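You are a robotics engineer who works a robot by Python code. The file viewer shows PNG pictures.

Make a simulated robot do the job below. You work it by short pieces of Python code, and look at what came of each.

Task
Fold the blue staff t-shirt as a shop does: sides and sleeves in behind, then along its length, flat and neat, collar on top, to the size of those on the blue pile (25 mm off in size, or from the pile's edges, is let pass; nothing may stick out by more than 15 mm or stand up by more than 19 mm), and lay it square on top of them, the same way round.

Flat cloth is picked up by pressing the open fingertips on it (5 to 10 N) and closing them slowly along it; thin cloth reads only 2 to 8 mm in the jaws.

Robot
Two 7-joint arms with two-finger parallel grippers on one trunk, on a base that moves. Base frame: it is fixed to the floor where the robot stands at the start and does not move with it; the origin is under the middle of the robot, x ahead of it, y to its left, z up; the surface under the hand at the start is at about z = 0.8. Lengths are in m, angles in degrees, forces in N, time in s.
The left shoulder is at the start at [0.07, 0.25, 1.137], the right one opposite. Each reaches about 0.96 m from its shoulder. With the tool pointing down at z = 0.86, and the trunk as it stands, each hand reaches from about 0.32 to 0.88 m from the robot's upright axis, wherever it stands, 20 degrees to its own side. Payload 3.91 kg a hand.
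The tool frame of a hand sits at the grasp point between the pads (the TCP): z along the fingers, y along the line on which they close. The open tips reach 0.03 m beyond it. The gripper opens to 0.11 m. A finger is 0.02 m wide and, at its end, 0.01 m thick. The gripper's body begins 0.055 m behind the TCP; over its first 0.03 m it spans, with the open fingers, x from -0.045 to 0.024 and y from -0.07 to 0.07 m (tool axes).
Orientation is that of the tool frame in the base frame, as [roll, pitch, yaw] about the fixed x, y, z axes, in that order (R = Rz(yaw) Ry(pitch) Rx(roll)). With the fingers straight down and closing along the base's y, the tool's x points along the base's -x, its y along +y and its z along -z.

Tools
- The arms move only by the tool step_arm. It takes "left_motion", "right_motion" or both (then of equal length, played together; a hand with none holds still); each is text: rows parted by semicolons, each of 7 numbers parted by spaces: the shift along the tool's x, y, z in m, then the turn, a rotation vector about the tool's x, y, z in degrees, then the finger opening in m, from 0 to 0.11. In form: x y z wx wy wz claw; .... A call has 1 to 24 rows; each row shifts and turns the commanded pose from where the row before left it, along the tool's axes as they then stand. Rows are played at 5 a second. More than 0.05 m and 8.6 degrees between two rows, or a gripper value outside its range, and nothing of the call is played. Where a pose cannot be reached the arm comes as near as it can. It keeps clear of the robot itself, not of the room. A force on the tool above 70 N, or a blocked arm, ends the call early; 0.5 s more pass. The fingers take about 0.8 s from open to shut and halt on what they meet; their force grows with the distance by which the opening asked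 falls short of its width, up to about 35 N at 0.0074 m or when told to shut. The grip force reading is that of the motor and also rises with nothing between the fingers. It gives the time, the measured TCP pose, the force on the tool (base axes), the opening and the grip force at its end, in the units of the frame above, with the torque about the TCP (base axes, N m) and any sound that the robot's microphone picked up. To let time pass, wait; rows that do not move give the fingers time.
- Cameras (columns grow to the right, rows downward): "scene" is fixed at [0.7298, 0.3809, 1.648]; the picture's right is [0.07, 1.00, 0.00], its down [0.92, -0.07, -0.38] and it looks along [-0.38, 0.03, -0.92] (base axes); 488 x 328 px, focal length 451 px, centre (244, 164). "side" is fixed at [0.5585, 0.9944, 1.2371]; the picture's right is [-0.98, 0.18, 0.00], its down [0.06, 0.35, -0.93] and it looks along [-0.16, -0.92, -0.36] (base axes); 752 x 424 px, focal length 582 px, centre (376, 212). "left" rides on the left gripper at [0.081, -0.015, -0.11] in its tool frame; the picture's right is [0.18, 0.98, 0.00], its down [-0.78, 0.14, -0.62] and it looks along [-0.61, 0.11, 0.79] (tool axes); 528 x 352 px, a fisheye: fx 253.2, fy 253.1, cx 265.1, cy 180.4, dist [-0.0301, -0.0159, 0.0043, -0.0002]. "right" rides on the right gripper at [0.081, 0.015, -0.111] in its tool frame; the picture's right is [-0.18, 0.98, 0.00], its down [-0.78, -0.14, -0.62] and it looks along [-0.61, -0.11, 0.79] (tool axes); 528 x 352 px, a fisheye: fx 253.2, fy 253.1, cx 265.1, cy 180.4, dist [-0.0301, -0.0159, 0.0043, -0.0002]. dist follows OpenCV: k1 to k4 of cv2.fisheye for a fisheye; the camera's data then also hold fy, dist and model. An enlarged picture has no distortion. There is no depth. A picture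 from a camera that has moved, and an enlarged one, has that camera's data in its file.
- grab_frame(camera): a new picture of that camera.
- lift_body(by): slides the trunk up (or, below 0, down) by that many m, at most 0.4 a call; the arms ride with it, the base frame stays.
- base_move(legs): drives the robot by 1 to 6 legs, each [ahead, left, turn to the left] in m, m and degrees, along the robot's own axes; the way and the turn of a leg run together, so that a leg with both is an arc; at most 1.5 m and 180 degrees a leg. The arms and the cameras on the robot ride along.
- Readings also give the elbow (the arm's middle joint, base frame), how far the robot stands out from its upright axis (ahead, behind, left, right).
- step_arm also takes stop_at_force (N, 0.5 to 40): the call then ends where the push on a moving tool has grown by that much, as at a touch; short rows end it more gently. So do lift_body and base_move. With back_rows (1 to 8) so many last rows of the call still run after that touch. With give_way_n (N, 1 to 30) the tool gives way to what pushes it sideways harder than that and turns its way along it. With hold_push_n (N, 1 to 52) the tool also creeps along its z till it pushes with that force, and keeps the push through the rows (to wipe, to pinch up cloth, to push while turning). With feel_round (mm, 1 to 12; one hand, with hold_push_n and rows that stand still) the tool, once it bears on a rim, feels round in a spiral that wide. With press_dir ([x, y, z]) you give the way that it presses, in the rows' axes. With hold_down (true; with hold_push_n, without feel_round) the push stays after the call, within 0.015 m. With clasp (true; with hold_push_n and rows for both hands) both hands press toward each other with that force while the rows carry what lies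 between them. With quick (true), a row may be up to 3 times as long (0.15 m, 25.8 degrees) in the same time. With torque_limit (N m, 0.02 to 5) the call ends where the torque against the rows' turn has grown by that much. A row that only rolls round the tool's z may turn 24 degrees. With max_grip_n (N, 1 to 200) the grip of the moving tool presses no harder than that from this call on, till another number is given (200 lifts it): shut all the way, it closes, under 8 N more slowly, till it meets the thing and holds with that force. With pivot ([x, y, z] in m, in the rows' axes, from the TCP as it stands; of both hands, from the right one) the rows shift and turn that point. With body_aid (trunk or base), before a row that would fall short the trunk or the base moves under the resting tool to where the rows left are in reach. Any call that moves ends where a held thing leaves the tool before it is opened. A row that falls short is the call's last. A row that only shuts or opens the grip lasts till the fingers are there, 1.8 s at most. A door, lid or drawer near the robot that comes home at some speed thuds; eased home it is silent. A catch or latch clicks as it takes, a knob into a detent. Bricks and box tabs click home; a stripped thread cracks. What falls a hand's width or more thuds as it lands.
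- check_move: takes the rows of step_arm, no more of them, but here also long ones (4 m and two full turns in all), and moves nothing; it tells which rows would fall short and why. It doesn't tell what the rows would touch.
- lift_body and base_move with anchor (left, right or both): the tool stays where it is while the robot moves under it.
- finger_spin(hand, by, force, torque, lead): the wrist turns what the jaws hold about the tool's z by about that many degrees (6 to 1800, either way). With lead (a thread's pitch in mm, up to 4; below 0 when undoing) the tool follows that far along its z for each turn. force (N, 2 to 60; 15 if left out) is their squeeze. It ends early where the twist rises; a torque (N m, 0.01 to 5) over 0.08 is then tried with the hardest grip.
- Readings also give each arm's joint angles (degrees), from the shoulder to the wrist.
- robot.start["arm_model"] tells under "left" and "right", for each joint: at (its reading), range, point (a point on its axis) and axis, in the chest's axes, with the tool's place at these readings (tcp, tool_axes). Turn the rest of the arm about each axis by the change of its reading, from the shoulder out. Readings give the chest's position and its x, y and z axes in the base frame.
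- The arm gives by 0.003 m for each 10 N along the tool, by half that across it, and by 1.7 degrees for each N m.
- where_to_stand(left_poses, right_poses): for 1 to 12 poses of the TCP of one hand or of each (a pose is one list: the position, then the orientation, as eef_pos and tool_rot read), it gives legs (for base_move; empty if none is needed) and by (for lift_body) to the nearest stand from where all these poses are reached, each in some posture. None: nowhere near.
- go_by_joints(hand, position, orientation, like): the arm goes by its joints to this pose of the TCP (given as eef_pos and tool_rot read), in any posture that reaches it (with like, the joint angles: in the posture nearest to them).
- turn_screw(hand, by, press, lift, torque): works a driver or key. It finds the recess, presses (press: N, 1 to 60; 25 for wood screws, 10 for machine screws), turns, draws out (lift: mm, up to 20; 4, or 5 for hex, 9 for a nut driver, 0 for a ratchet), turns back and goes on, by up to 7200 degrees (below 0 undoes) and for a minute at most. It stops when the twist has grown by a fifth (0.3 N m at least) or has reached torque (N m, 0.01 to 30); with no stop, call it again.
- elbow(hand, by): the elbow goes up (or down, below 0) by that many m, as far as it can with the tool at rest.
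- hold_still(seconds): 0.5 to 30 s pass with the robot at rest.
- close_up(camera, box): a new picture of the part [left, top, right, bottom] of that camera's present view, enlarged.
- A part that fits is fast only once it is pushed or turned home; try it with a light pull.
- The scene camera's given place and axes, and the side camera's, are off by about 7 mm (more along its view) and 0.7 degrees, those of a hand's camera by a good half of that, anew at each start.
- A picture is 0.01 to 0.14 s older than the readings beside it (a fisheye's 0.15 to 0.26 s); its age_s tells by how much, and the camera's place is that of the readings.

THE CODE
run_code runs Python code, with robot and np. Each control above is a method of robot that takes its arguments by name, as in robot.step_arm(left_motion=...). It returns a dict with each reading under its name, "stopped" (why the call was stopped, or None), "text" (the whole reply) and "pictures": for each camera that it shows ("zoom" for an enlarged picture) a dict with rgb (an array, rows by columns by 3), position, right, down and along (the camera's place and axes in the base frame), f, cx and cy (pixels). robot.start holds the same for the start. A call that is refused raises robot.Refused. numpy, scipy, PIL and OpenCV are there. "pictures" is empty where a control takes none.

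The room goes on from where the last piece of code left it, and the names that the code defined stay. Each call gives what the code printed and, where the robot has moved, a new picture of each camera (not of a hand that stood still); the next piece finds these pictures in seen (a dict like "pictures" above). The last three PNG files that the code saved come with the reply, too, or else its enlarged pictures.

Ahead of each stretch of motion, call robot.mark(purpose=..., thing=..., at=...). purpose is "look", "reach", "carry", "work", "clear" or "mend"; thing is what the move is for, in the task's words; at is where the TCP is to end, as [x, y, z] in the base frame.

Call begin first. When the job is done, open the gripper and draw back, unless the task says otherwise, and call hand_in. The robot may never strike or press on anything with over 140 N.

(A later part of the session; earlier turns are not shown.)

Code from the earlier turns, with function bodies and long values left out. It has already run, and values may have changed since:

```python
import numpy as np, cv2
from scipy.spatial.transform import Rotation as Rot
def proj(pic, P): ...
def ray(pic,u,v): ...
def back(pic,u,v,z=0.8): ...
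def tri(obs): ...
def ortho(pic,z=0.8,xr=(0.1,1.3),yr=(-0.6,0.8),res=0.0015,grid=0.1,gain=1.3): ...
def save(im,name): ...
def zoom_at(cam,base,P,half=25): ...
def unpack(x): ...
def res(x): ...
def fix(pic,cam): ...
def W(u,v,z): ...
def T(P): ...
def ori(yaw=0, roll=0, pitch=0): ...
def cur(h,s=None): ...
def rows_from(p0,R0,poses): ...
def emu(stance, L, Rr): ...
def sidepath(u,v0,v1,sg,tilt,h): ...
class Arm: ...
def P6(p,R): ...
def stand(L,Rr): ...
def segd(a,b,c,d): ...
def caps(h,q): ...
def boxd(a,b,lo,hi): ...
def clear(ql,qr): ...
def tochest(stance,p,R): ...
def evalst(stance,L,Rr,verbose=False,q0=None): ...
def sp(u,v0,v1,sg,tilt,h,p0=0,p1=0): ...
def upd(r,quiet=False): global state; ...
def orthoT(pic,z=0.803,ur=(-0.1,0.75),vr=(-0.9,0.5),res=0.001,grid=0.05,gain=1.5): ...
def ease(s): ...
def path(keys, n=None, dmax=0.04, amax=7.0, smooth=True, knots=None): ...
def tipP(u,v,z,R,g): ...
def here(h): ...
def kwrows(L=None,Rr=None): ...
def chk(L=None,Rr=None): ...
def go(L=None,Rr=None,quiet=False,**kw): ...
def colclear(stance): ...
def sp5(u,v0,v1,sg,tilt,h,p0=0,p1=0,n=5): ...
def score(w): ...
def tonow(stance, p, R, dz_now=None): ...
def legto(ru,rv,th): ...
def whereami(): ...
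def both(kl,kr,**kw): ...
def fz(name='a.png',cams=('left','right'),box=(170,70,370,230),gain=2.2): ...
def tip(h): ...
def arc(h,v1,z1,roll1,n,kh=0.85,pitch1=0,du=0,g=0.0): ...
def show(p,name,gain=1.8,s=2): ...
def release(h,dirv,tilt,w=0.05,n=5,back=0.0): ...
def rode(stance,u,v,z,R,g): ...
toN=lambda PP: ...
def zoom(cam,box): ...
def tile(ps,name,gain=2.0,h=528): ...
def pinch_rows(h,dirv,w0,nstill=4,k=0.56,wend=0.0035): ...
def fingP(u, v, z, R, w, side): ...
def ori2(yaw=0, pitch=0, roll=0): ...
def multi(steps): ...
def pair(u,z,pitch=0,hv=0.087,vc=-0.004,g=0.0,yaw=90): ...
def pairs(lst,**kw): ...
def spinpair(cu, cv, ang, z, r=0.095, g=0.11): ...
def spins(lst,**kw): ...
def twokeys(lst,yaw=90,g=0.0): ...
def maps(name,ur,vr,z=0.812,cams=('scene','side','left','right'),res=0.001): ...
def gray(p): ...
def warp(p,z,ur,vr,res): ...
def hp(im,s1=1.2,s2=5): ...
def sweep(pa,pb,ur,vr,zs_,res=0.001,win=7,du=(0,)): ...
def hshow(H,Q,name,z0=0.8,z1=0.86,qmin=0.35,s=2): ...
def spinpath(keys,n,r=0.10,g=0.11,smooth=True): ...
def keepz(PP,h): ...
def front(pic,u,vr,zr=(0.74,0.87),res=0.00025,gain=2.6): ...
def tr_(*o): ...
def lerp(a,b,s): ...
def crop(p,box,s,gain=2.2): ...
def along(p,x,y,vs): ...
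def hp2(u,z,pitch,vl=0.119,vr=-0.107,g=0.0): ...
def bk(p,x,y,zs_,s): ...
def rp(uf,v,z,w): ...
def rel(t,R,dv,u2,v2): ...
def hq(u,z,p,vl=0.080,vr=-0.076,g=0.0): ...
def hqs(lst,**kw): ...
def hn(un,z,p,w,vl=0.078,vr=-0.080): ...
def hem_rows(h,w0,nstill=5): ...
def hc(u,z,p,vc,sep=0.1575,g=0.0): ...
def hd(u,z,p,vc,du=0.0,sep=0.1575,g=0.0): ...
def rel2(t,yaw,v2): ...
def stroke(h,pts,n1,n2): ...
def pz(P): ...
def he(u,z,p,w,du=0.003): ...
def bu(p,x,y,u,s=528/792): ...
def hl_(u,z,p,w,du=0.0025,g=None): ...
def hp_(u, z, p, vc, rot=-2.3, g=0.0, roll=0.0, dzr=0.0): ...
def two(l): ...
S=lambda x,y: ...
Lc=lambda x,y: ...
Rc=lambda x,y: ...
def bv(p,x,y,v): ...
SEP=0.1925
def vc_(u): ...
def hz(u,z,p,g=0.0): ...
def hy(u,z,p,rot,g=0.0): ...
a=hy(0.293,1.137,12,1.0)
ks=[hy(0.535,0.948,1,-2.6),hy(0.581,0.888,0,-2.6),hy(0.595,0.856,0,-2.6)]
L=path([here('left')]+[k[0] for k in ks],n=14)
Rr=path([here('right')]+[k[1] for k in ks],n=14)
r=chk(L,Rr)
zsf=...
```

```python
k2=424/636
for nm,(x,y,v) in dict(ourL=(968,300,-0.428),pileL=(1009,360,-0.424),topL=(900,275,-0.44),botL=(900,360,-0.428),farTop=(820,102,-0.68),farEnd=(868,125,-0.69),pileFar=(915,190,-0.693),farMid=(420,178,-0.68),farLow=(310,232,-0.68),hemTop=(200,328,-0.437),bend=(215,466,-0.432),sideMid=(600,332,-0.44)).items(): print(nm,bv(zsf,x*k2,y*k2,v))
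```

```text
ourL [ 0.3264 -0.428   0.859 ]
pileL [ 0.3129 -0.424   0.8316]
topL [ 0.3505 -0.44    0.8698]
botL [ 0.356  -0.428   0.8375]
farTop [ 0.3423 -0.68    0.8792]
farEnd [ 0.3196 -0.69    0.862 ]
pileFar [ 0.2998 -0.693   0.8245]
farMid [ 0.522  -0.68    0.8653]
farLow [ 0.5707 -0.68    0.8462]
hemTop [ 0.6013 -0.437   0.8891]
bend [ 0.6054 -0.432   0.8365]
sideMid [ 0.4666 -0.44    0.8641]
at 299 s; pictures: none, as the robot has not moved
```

```python
def vc_(u): return -0.561-0.044*(u-0.31)
up=[hy(0.572,0.895,0,-2.6),hy(0.505,0.96,2,-2.8),hy(0.42,1.032,5,-3),hy(0.345,1.095,8,-2.5),hy(0.312,1.118,10,-1.5)]
L=path([here('left')]+[k[0] for k in up],n=16); Rr=path([here('right')]+[k[1] for k in up],n=16)
dn=[up[-1],hy(0.356,1.089,8,-2.2),hy(0.44,1.02,4,-3.2),hy(0.515,0.948,1,-3.5),hy(0.554,0.892,0,-3.5),hy(0.566,0.862,0,-3.5)]
L2=path([k[0] for k in dn],n=21); R2=path([k[1] for k in dn],n=21)
r=chk(L,Rr)
if 'every row' in r['text']:
    robot.mark(purpose='mend',thing='blue staff t-shirt',at=list(map(float,(L2[-1][0]+R2[-1][0])/2)))
    go(L,Rr)
    zs=zoom('side',(90,20,290,270)); zsf=fix(zs,'side'); tile([zs],'a.png',gain=2.8,h=636)
    zl=zoom('left',(170,15,370,185)); zr=zoom('right',(165,10,365,180))
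    save(np.hstack([orthoT(p,z=0.84,ur=(0.22,0.7),vr=(-0.76,-0.38),res=0.0006,grid=0.05,gain=2.2) for p in (zl,zr)]),'m.png')
```

```text
every row is in reach
t 302.6 stopped None
  left tip uvz [ 0.3143 -0.4634  1.1175] F [-0.1, -0.8, -0.3] w 0.0062 gf 29.9 q [94.9, 32.8, -78.8, 122.2, 90.9, -99.4, -0.7]
  right tip uvz [ 0.3095 -0.6571  1.1163] F [0.0, 0.8, -0.6] w 0.0062 gf 27.8 q [95.8, 36.7, -79.8, 123.7, 91.3, -98.3, -3.5]
at 303 s; pictures: scene, right, left, side, a.png, m.png
```

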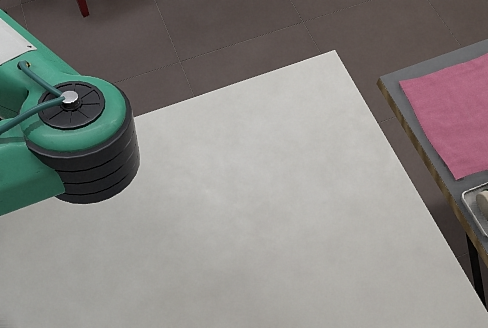

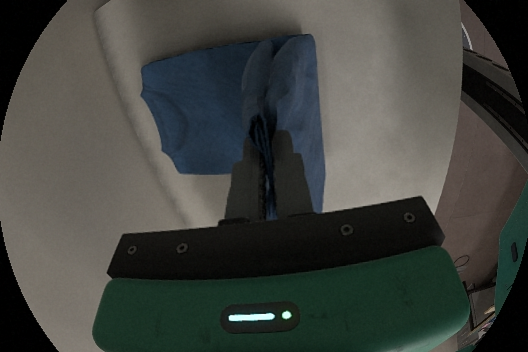

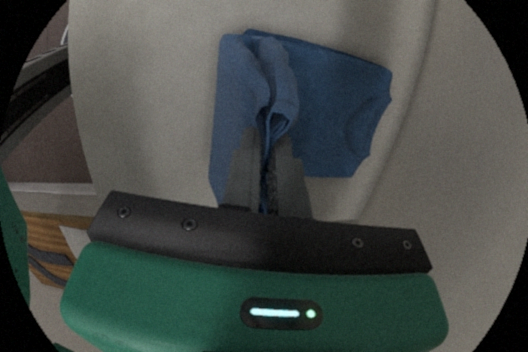

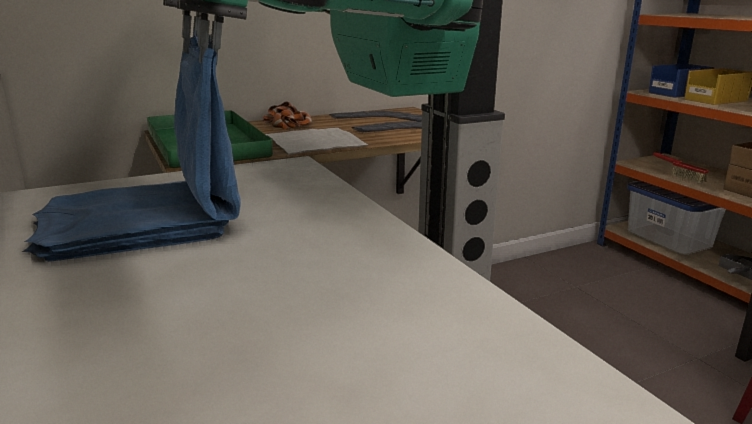

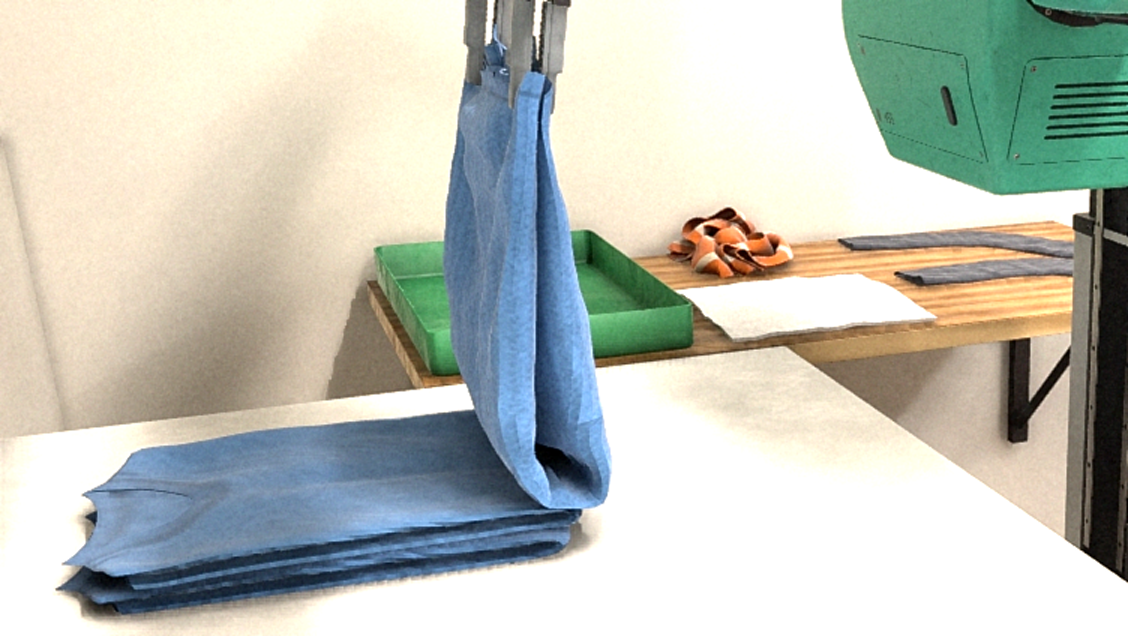

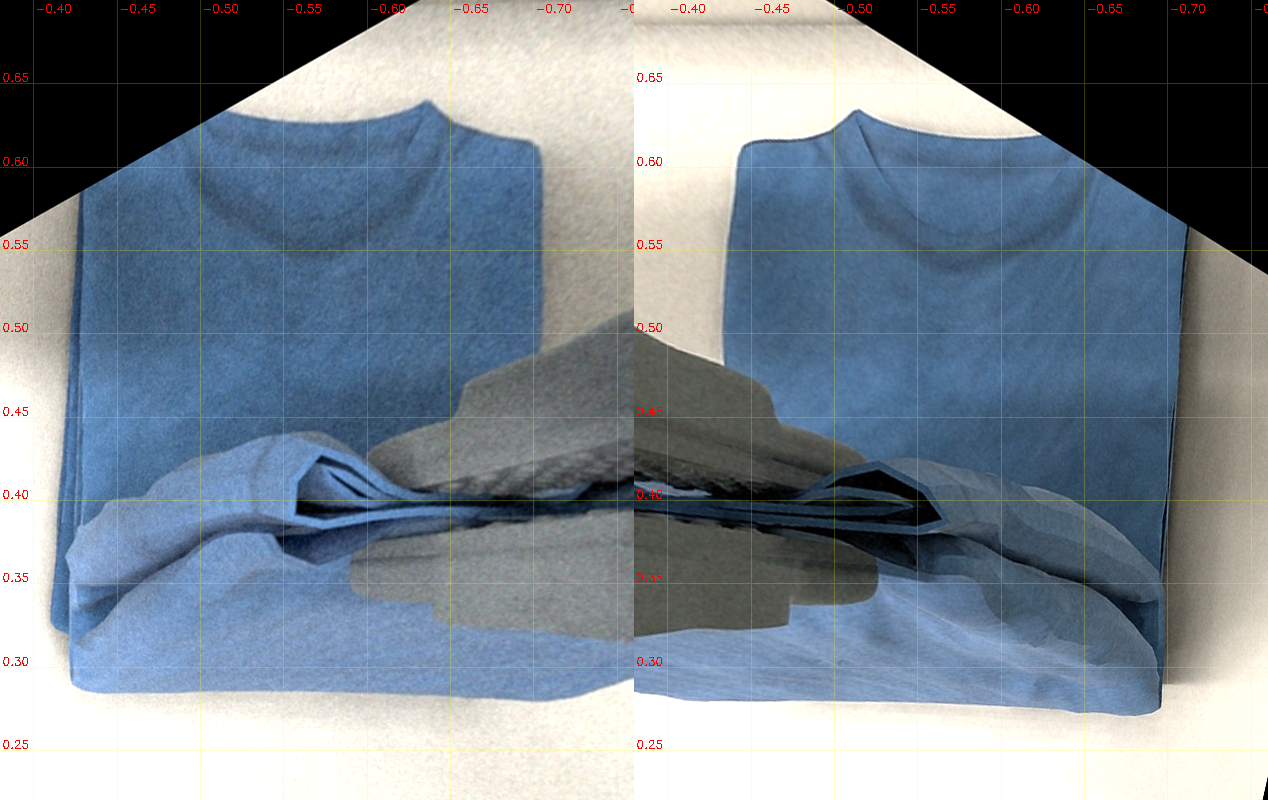

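```python
L2=path([here('left')]+[k[0] for k in dn[1:]],n=22); R2=path([here('right')]+[k[1] for k in dn[1:]],n=22)
r=chk(L2,R2)
if 'every row' in r['text']:
    robot.mark(purpose='carry',thing='blue staff t-shirt',at=list(map(float,(L2[-1][0]+R2[-1][0])/2)))
    go(L2,R2)
    zs=zoom('side',(10,140,250,280)); zsf=fix(zs,'side'); tile([zs],'a.png',gain=2.8,h=636)
    G={c:robot.grab_frame(camera=c)['pictures'][c] for c in('left','right')}
    save(np.hstack([orthoT(G[c],z=0.845,ur=(0.22,0.7),vr=(-0.76,-0.38),res=0.0006,grid=0.05,gain=2.2) for c in G]),'m.png')
```

```text
every row is in reach
t 308.5 stopped None
  left tip uvz [ 0.5726 -0.4768  0.8632] F [-0.5, -0.4, 1.1] w 0.0062 gf 29.8 q [77.1, 13.6, -90.0, 58.0, 80.4, -80.4, -46.6]
  right tip uvz [ 0.5605 -0.667   0.8629] F [-0.4, 0.0, 1.4] w 0.0065 gf 29.0 q [76.6, 18.0, -89.3, 62.2, 79.8, -80.5, -43.7]
at 309 s; pictures: scene, right, left, side, a.png, m.png
```

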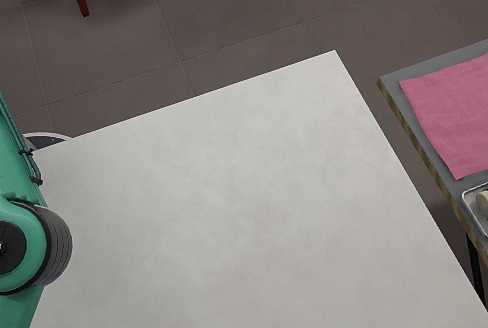

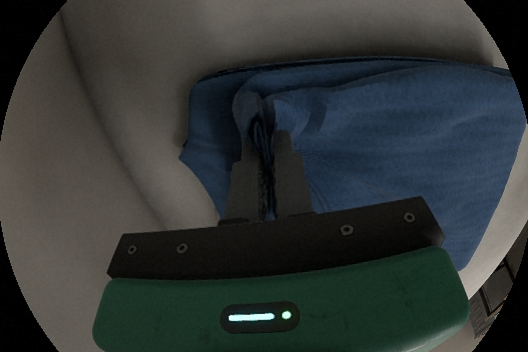

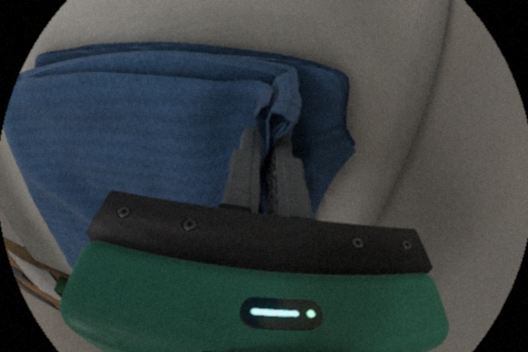

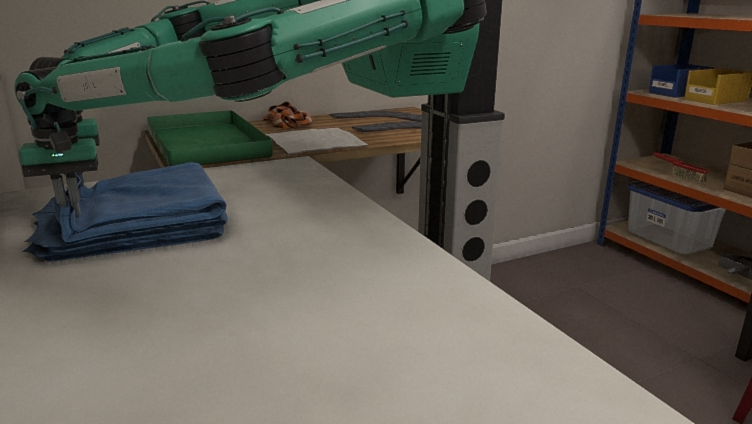

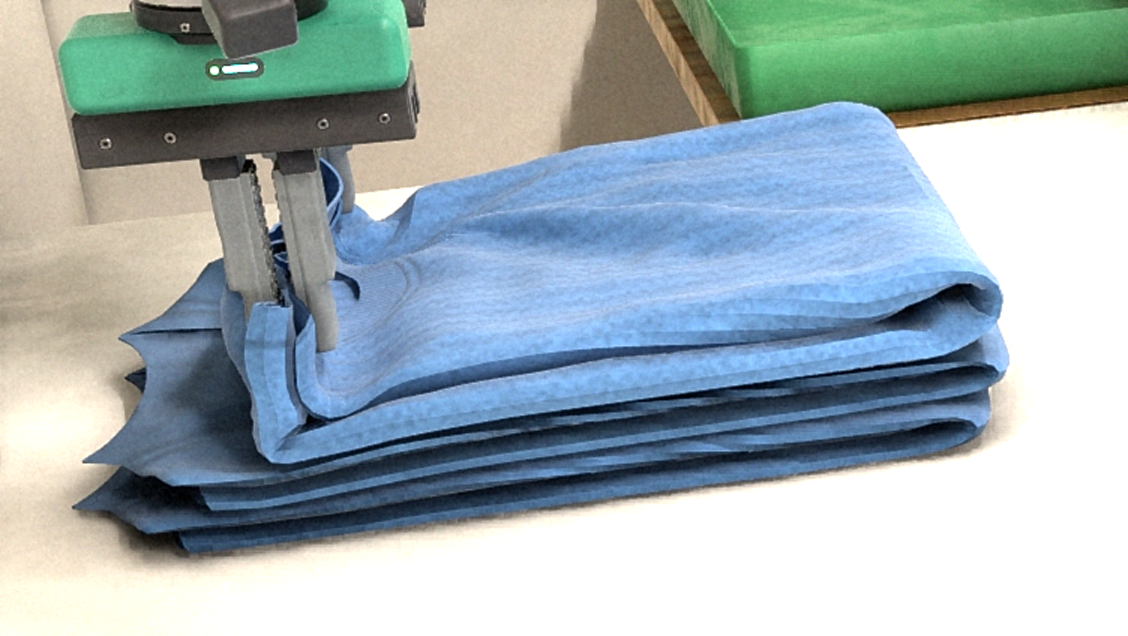

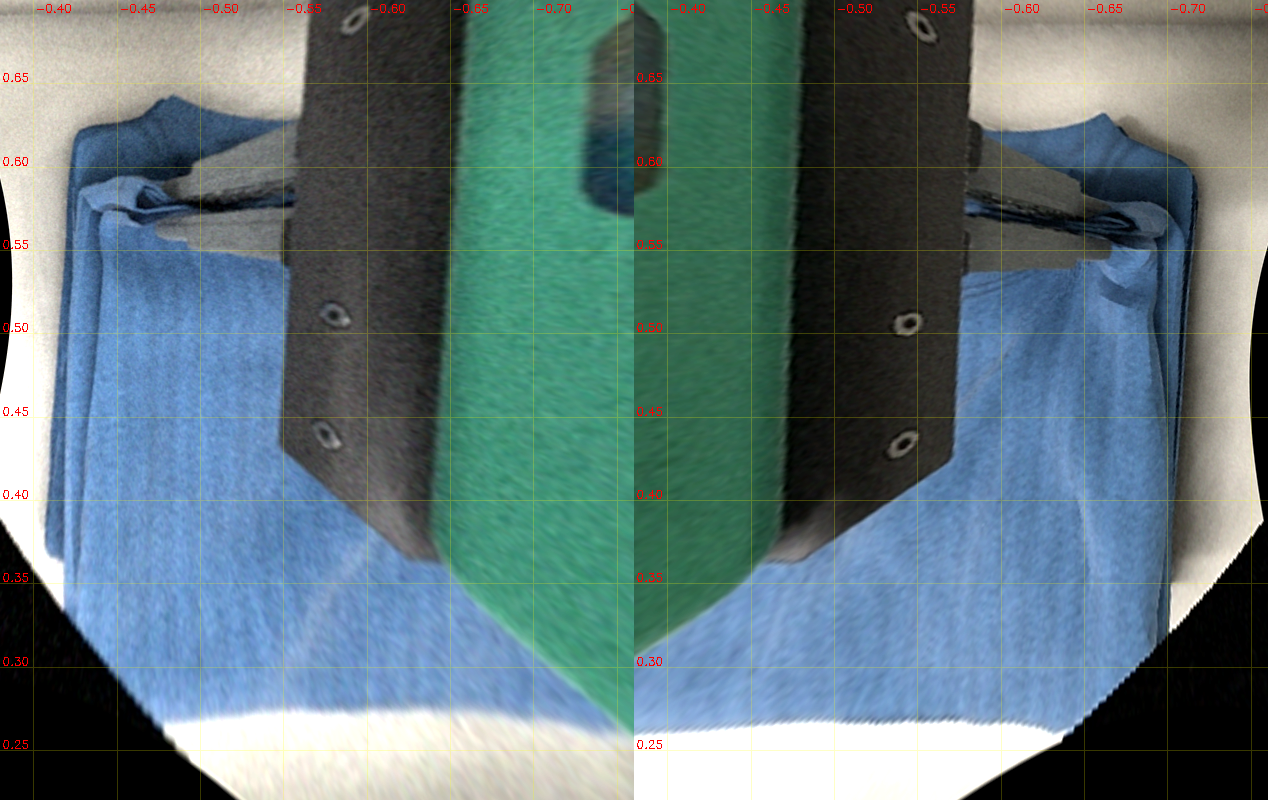

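```python
up=[hy(0.552,0.898,0,-3.3),hy(0.495,0.962,2,-3.2),hy(0.415,1.035,5,-3),hy(0.338,1.102,8,-2.5),hy(0.288,1.141,11,-1.5)]
L=path([here('left')]+[k[0] for k in up],n=18); Rr=path([here('right')]+[k[1] for k in up],n=18)
r=chk(L,Rr)
if 'every row' in r['text']:
    robot.mark(purpose='mend',thing='blue staff t-shirt',at=list(map(float,W(0.567,-0.572,0.89))))
    go(L,Rr)
    zs=zoom('side',(90,0,310,270)); zsf=fix(zs,'side'); tile([zs],'a.png',gain=2.8,h=636)
    zl=zoom('left',(170,15,370,185)); zr=zoom('right',(165,10,365,180))
    save(np.hstack([orthoT(p,z=0.84,ur=(0.22,0.7),vr=(-0.76,-0.38),res=0.0006,grid=0.05,gain=2.2) for p in (zl,zr)]),'m.png')
```

```text
every row is in reach
t 316.6 stopped None
  left tip uvz [ 0.2913 -0.4629  1.1416] F [0.2, 0.0, -0.8] w 0.0062 gf 29.5 q [97.8, 32.7, -77.0, 125.2, 94.4, -100.4, 3.0]
  right tip uvz [ 0.2871 -0.6559  1.1429] F [-0.3, 0.7, -0.9] w 0.0062 gf 27.5 q [98.5, 36.3, -77.4, 126.2, 95.2, -100.4, -0.1]
at 317 s; pictures: scene, right, left, side, a.png, m.png
```

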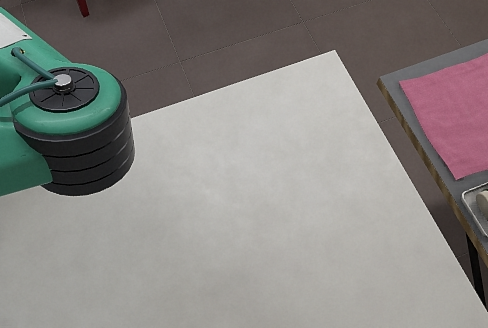

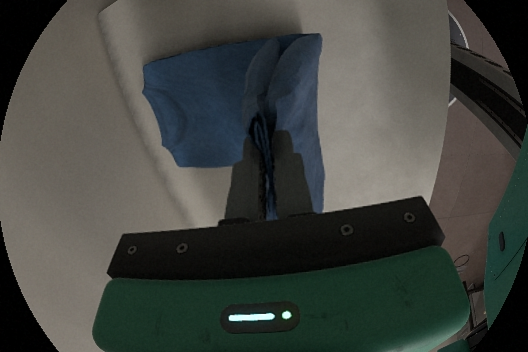

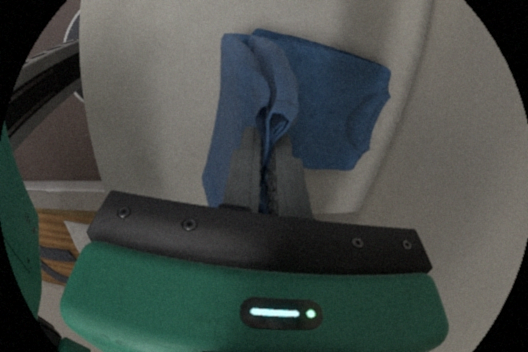

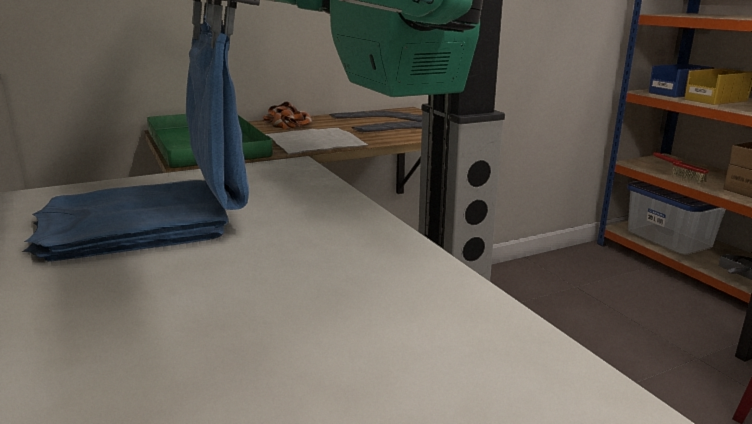

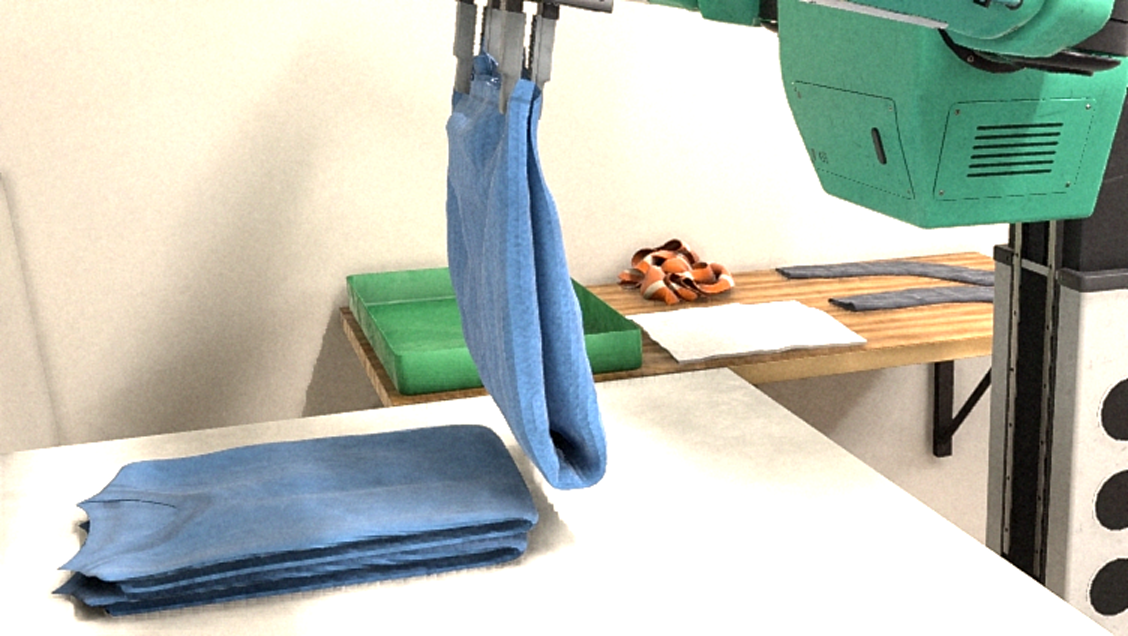

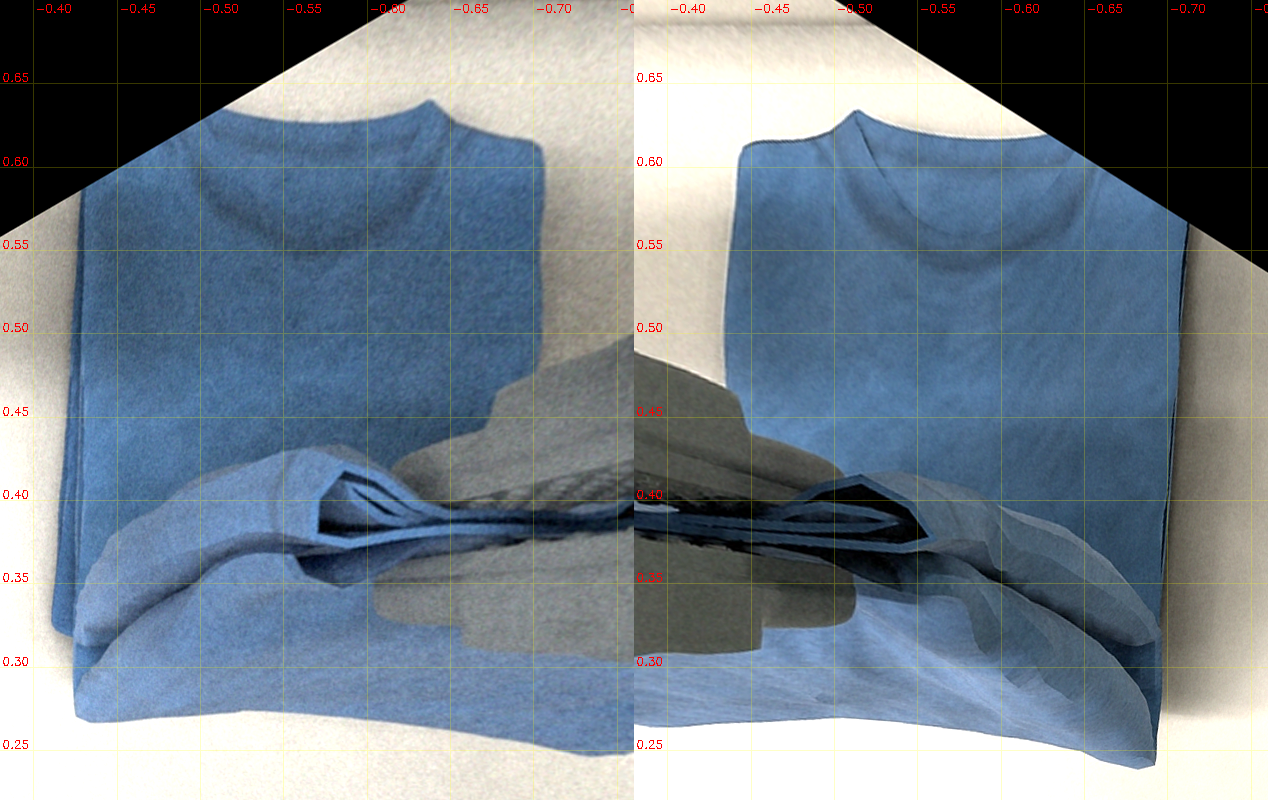

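```python
dn=[hy(0.287,1.118,10,-1.8),hy(0.333,1.086,8,-2.3),hy(0.42,1.02,4,-3.0),hy(0.512,0.948,1,-3.3),hy(0.555,0.892,0,-3.3),hy(0.568,0.860,0,-3.3)]
L2=path([here('left')]+[k[0] for k in dn],n=24,knots=[0,0.12,0.28,0.5,0.72,0.88,1]); R2=path([here('right')]+[k[1] for k in dn],n=24,knots=[0,0.12,0.28,0.5,0.72,0.88,1])
r=chk(L2,R2)
if 'every row' in r['text']:
    robot.mark(purpose='carry',thing='blue staff t-shirt',at=list(map(float,(L2[-1][0]+R2[-1][0])/2)))
    go(L2,R2)
    zs=zoom('side',(10,140,250,280)); zsf=fix(zs,'side'); tile([zs],'a.png',gain=2.8,h=636)
    G={c:robot.grab_frame(camera=c)['pictures'][c] for c in('left','right')}
    save(np.hstack([orthoT(G[c],z=0.845,ur=(0.22,0.7),vr=(-0.76,-0.38),res=0.0006,grid=0.05,gain=2.2) for c in G]),'m.png')
```

```text
every row is in reach
t 323.5 stopped None
  left tip uvz [ 0.5743 -0.4761  0.8617] F [-0.2, -0.3, 0.9] w 0.0062 gf 29.8 q [76.9, 13.3, -90.1, 57.4, 80.3, -80.3, -46.6]
  right tip uvz [ 0.563  -0.667   0.8609] F [-0.7, -0.2, 1.2] w 0.0065 gf 28.6 q [76.5, 17.5, -89.5, 61.0, 80.3, -80.2, -44.5]
at 324 s; pictures: scene, right, left, side, a.png, m.png
```

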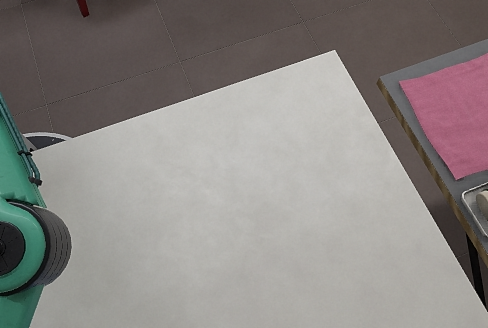

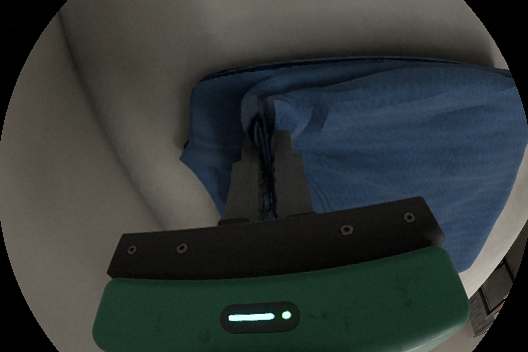

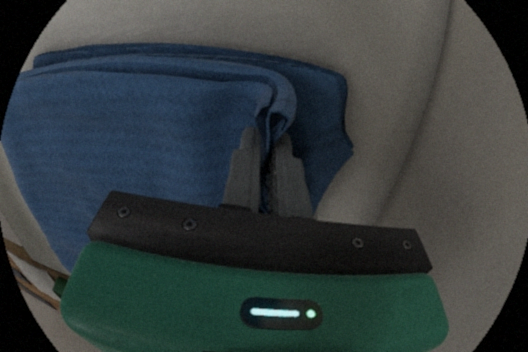

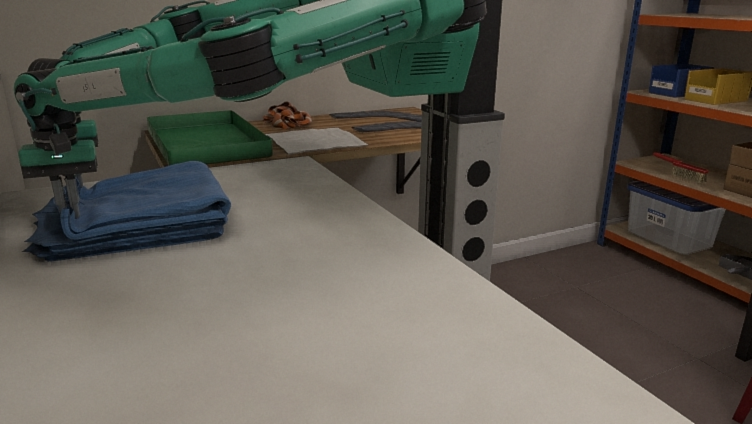

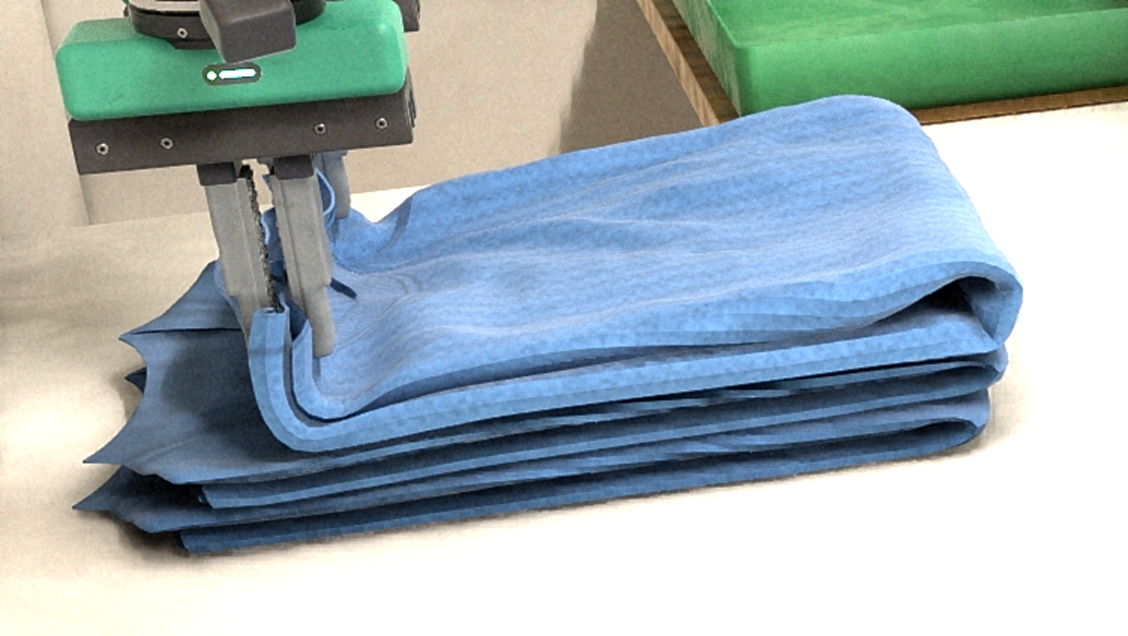

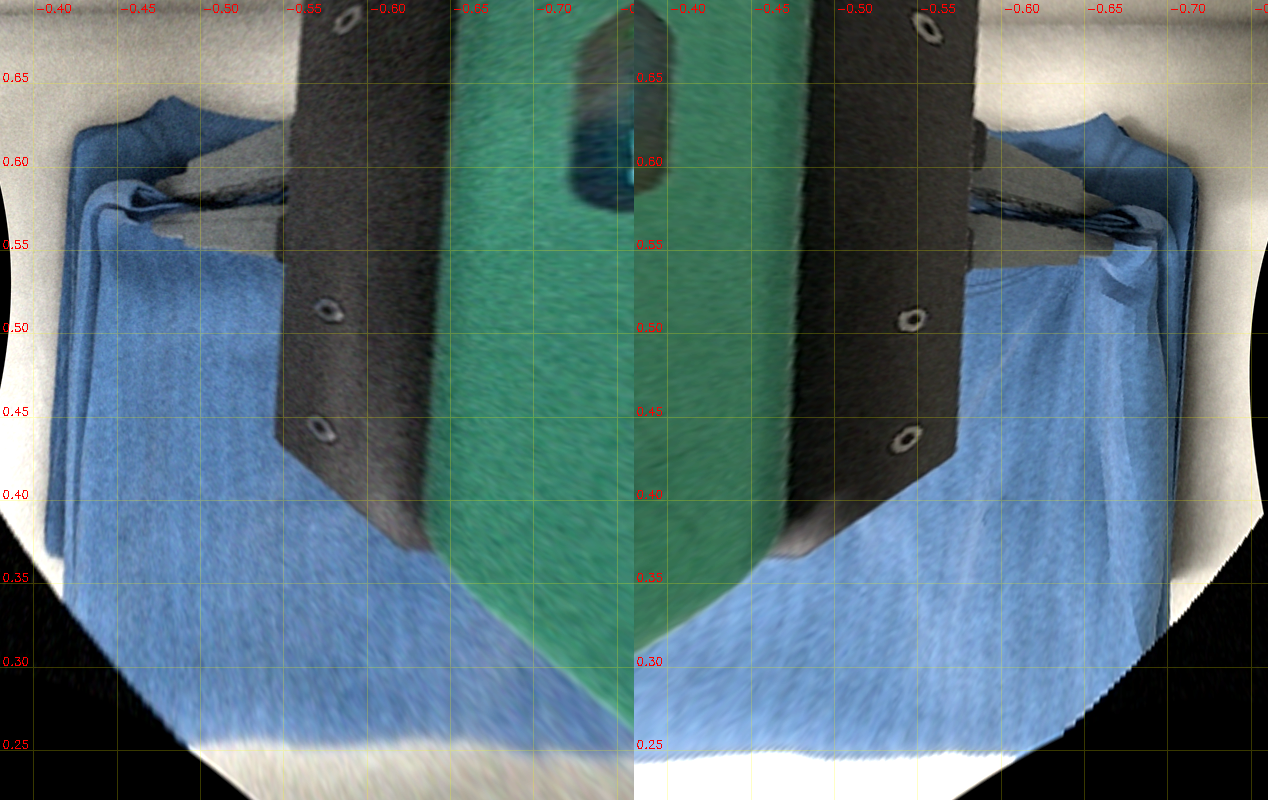

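```python
def hf(un,z,p,w,rot=-3.3,sep=SEP,vc=None):
    # near fingers' inner tip edge at (un, z)
    a=np.radians(rot); n=np.array([-np.sin(a),np.cos(a)])*sep/2; Rz=Rot.from_euler('z',rot,degrees=True); vc=vc_(un) if vc is None else vc
    return fingP(un+n[0],vc+n[1],z,Rz*ori2(-90,p),w,-1),fingP(un-n[0],vc-n[1],z,Rz*ori2(90,p),w,+1)
o=[hf(0.565,0.861,1,0.016,sep=0.1915),hf(0.565,0.861,3,0.032,sep=0.1915),hf(0.567,0.861,6,0.048,sep=0.1915),hf(0.574,0.861,9,0.058),hf(0.586,0.860,12,0.058),hf(0.600,0.860,14,0.055),hf(0.612,0.862,15,0.05)]
ks=[o[-1],hf(0.612,0.885,15,0.045),hf(0.57,0.925,10,0.03),hf(0.47,0.94,3,0.01),hf(0.40,0.94,0,0.0)]
L=[k[0] for k in o]+path([k[0] for k in ks],n=14); Rr=[k[1] for k in o]+path([k[1] for k in ks],n=14)
r=chk(L,Rr)
if 'every row' in r['text']:
    robot.mark(purpose='clear',thing='blue staff t-shirt',at=list(map(float,(L[-1][0]+Rr[-1][0])/2)))
    go(L,Rr)
    zs=zoom('side',(10,140,250,280)); zsf=fix(zs,'side'); tile([zs],'a.png',gain=2.8,h=636)
    G={c:robot.grab_frame(camera=c)['pictures'][c] for c in('left','right')}
    save(np.hstack([orthoT(G[c],z=0.85,ur=(0.22,0.7),vr=(-0.76,-0.38),res=0.0006,grid=0.05,gain=2.2) for c in G]),'m.png')
```

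```text
every row is in reach
t 328.5 stopped None
  left tip uvz [ 0.4063 -0.4684  0.9399] F [0.2, 0.2, 0.2] w 0.0 gf 27.2 q [80.3, 29.1, -88.8, 100.6, 80.8, -88.1, -19.8]
  right tip uvz [ 0.3944 -0.6611  0.9398] F [0.0, 0.1, -0.1] w 0.0 gf 27.0 q [80.6, 33.1, -89.4, 103.4, 81.0, -87.2, -17.7]
at 328 s; pictures: scene, right, left, side, a.png, m.png
```

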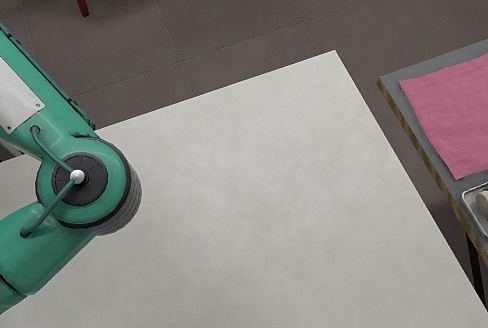

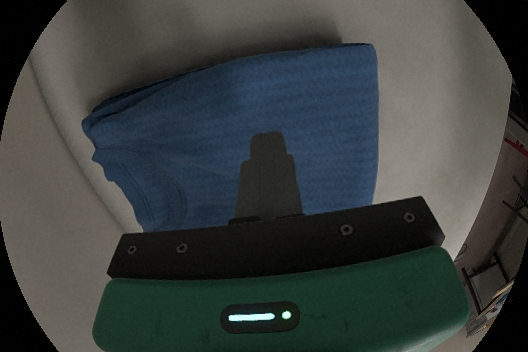

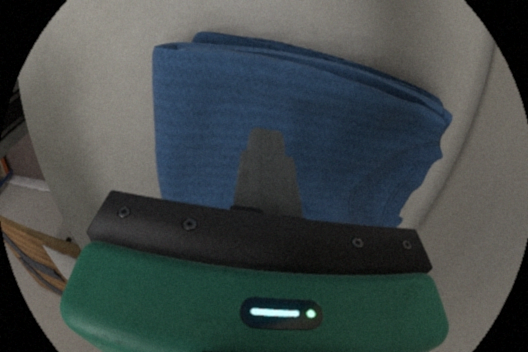

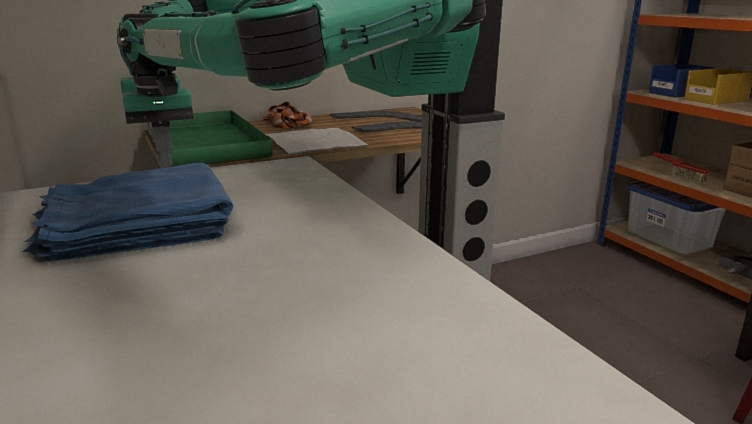

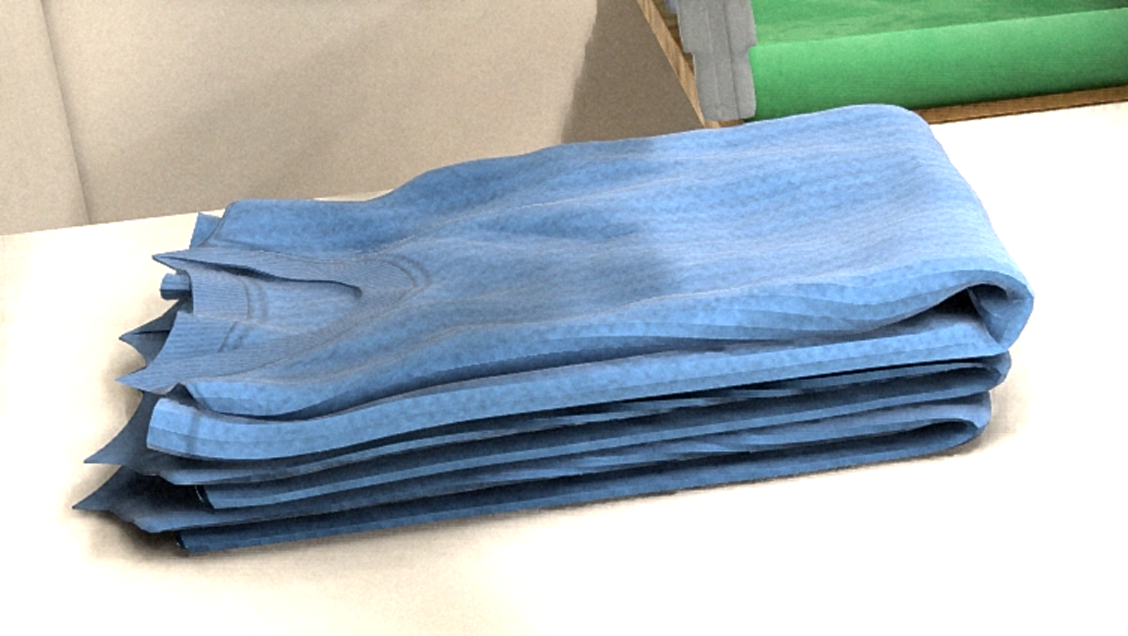

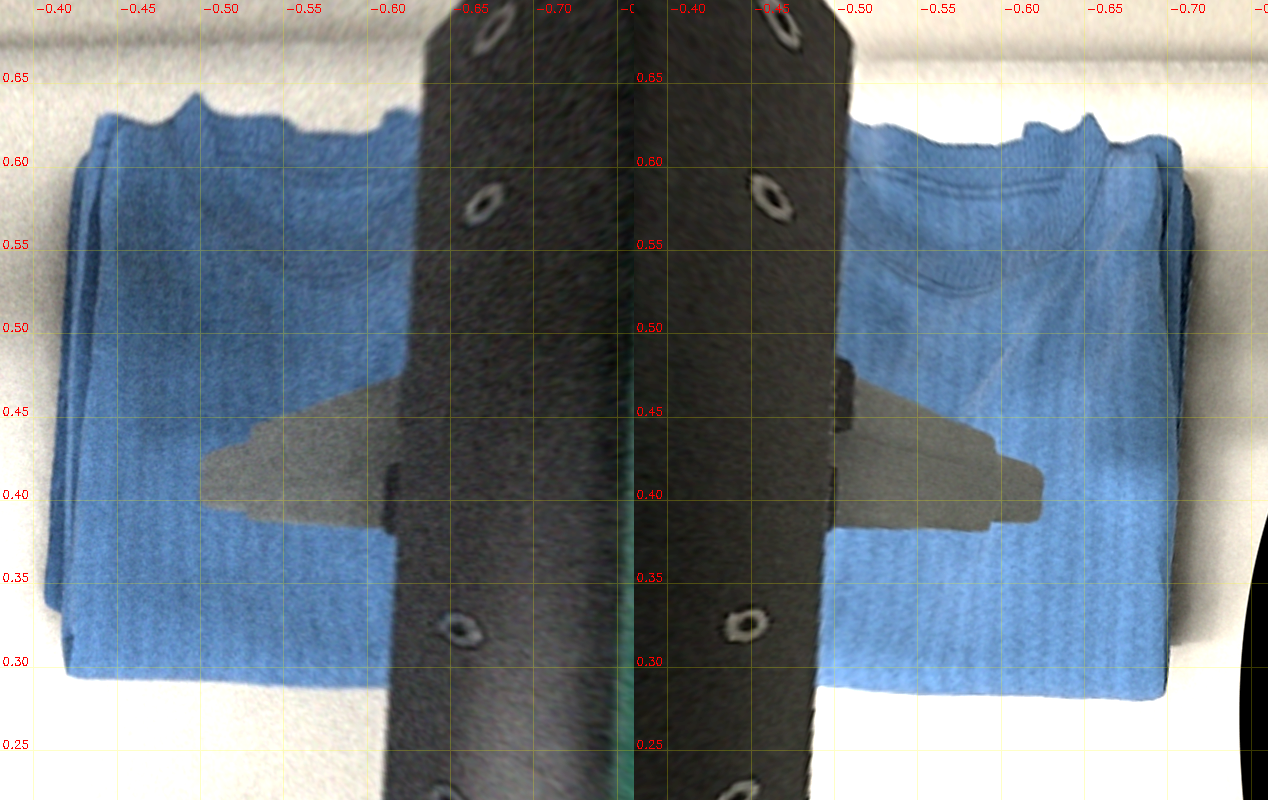

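```python
k2=424/636
for nm,(x,y,v) in dict(ourL=(1034,300,-0.425),pileL=(1010,365,-0.424),topL=(965,258,-0.445),farTop=(870,104,-0.675),farEnd=(935,135,-0.69),far2=(720,128,-0.68),far3=(600,142,-0.68),far4=(440,168,-0.68),far5=(340,202,-0.68),far6=(235,201,-0.69),hemL=(150,430,-0.437),shL=(186,385,-0.445),sideL1=(450,335,-0.45),sideL2=(650,298,-0.45),sideL3=(820,272,-0.45),pileSh=(172,484,-0.436)).items(): print(nm,bv(zsf,x*k2,y*k2,v))
zl=zoom('left',(140,20,470,240)); zr=zoom('right',(70,20,400,240))
tile([zl,zr],'b.png',gain=2.6,h=900)
H,Q,d,m=sweep(G['left'],fix(zs,'side'),(0.27,0.67),(-0.73,-0.40),np.arange(0.83,0.895,0.002),win=9,du=(-0.006,-0.003,0,0.003,0.006))
print(d,m); hshow(H,Q,'h.png',z0=0.83,z1=0.89,s=2)
```

```text
ourL [ 0.3002 -0.425   0.8558]
pileL [ 0.3127 -0.424   0.8293]
topL [ 0.3229 -0.445   0.8713]
farTop [ 0.3197 -0.675   0.8767]
farEnd [ 0.2877 -0.69    0.8527]
far2 [ 0.3895 -0.68    0.8722]
far3 [ 0.4435 -0.68    0.8722]
far4 [ 0.5131 -0.68    0.8689]
far5 [ 0.5564 -0.68    0.8585]
far6 [ 0.5985 -0.69    0.862 ]
hemL [ 0.624  -0.437   0.8526]
shL [ 0.6103 -0.445   0.8651]
sideL1 [ 0.5196 -0.45    0.8681]
sideL2 [ 0.446  -0.45    0.8716]
sideL3 [ 0.3804 -0.45    0.8724]
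pileSh [ 0.6207 -0.436   0.8305]
0.003 0.37131268
at 328 s; pictures: b.png, h.png
```

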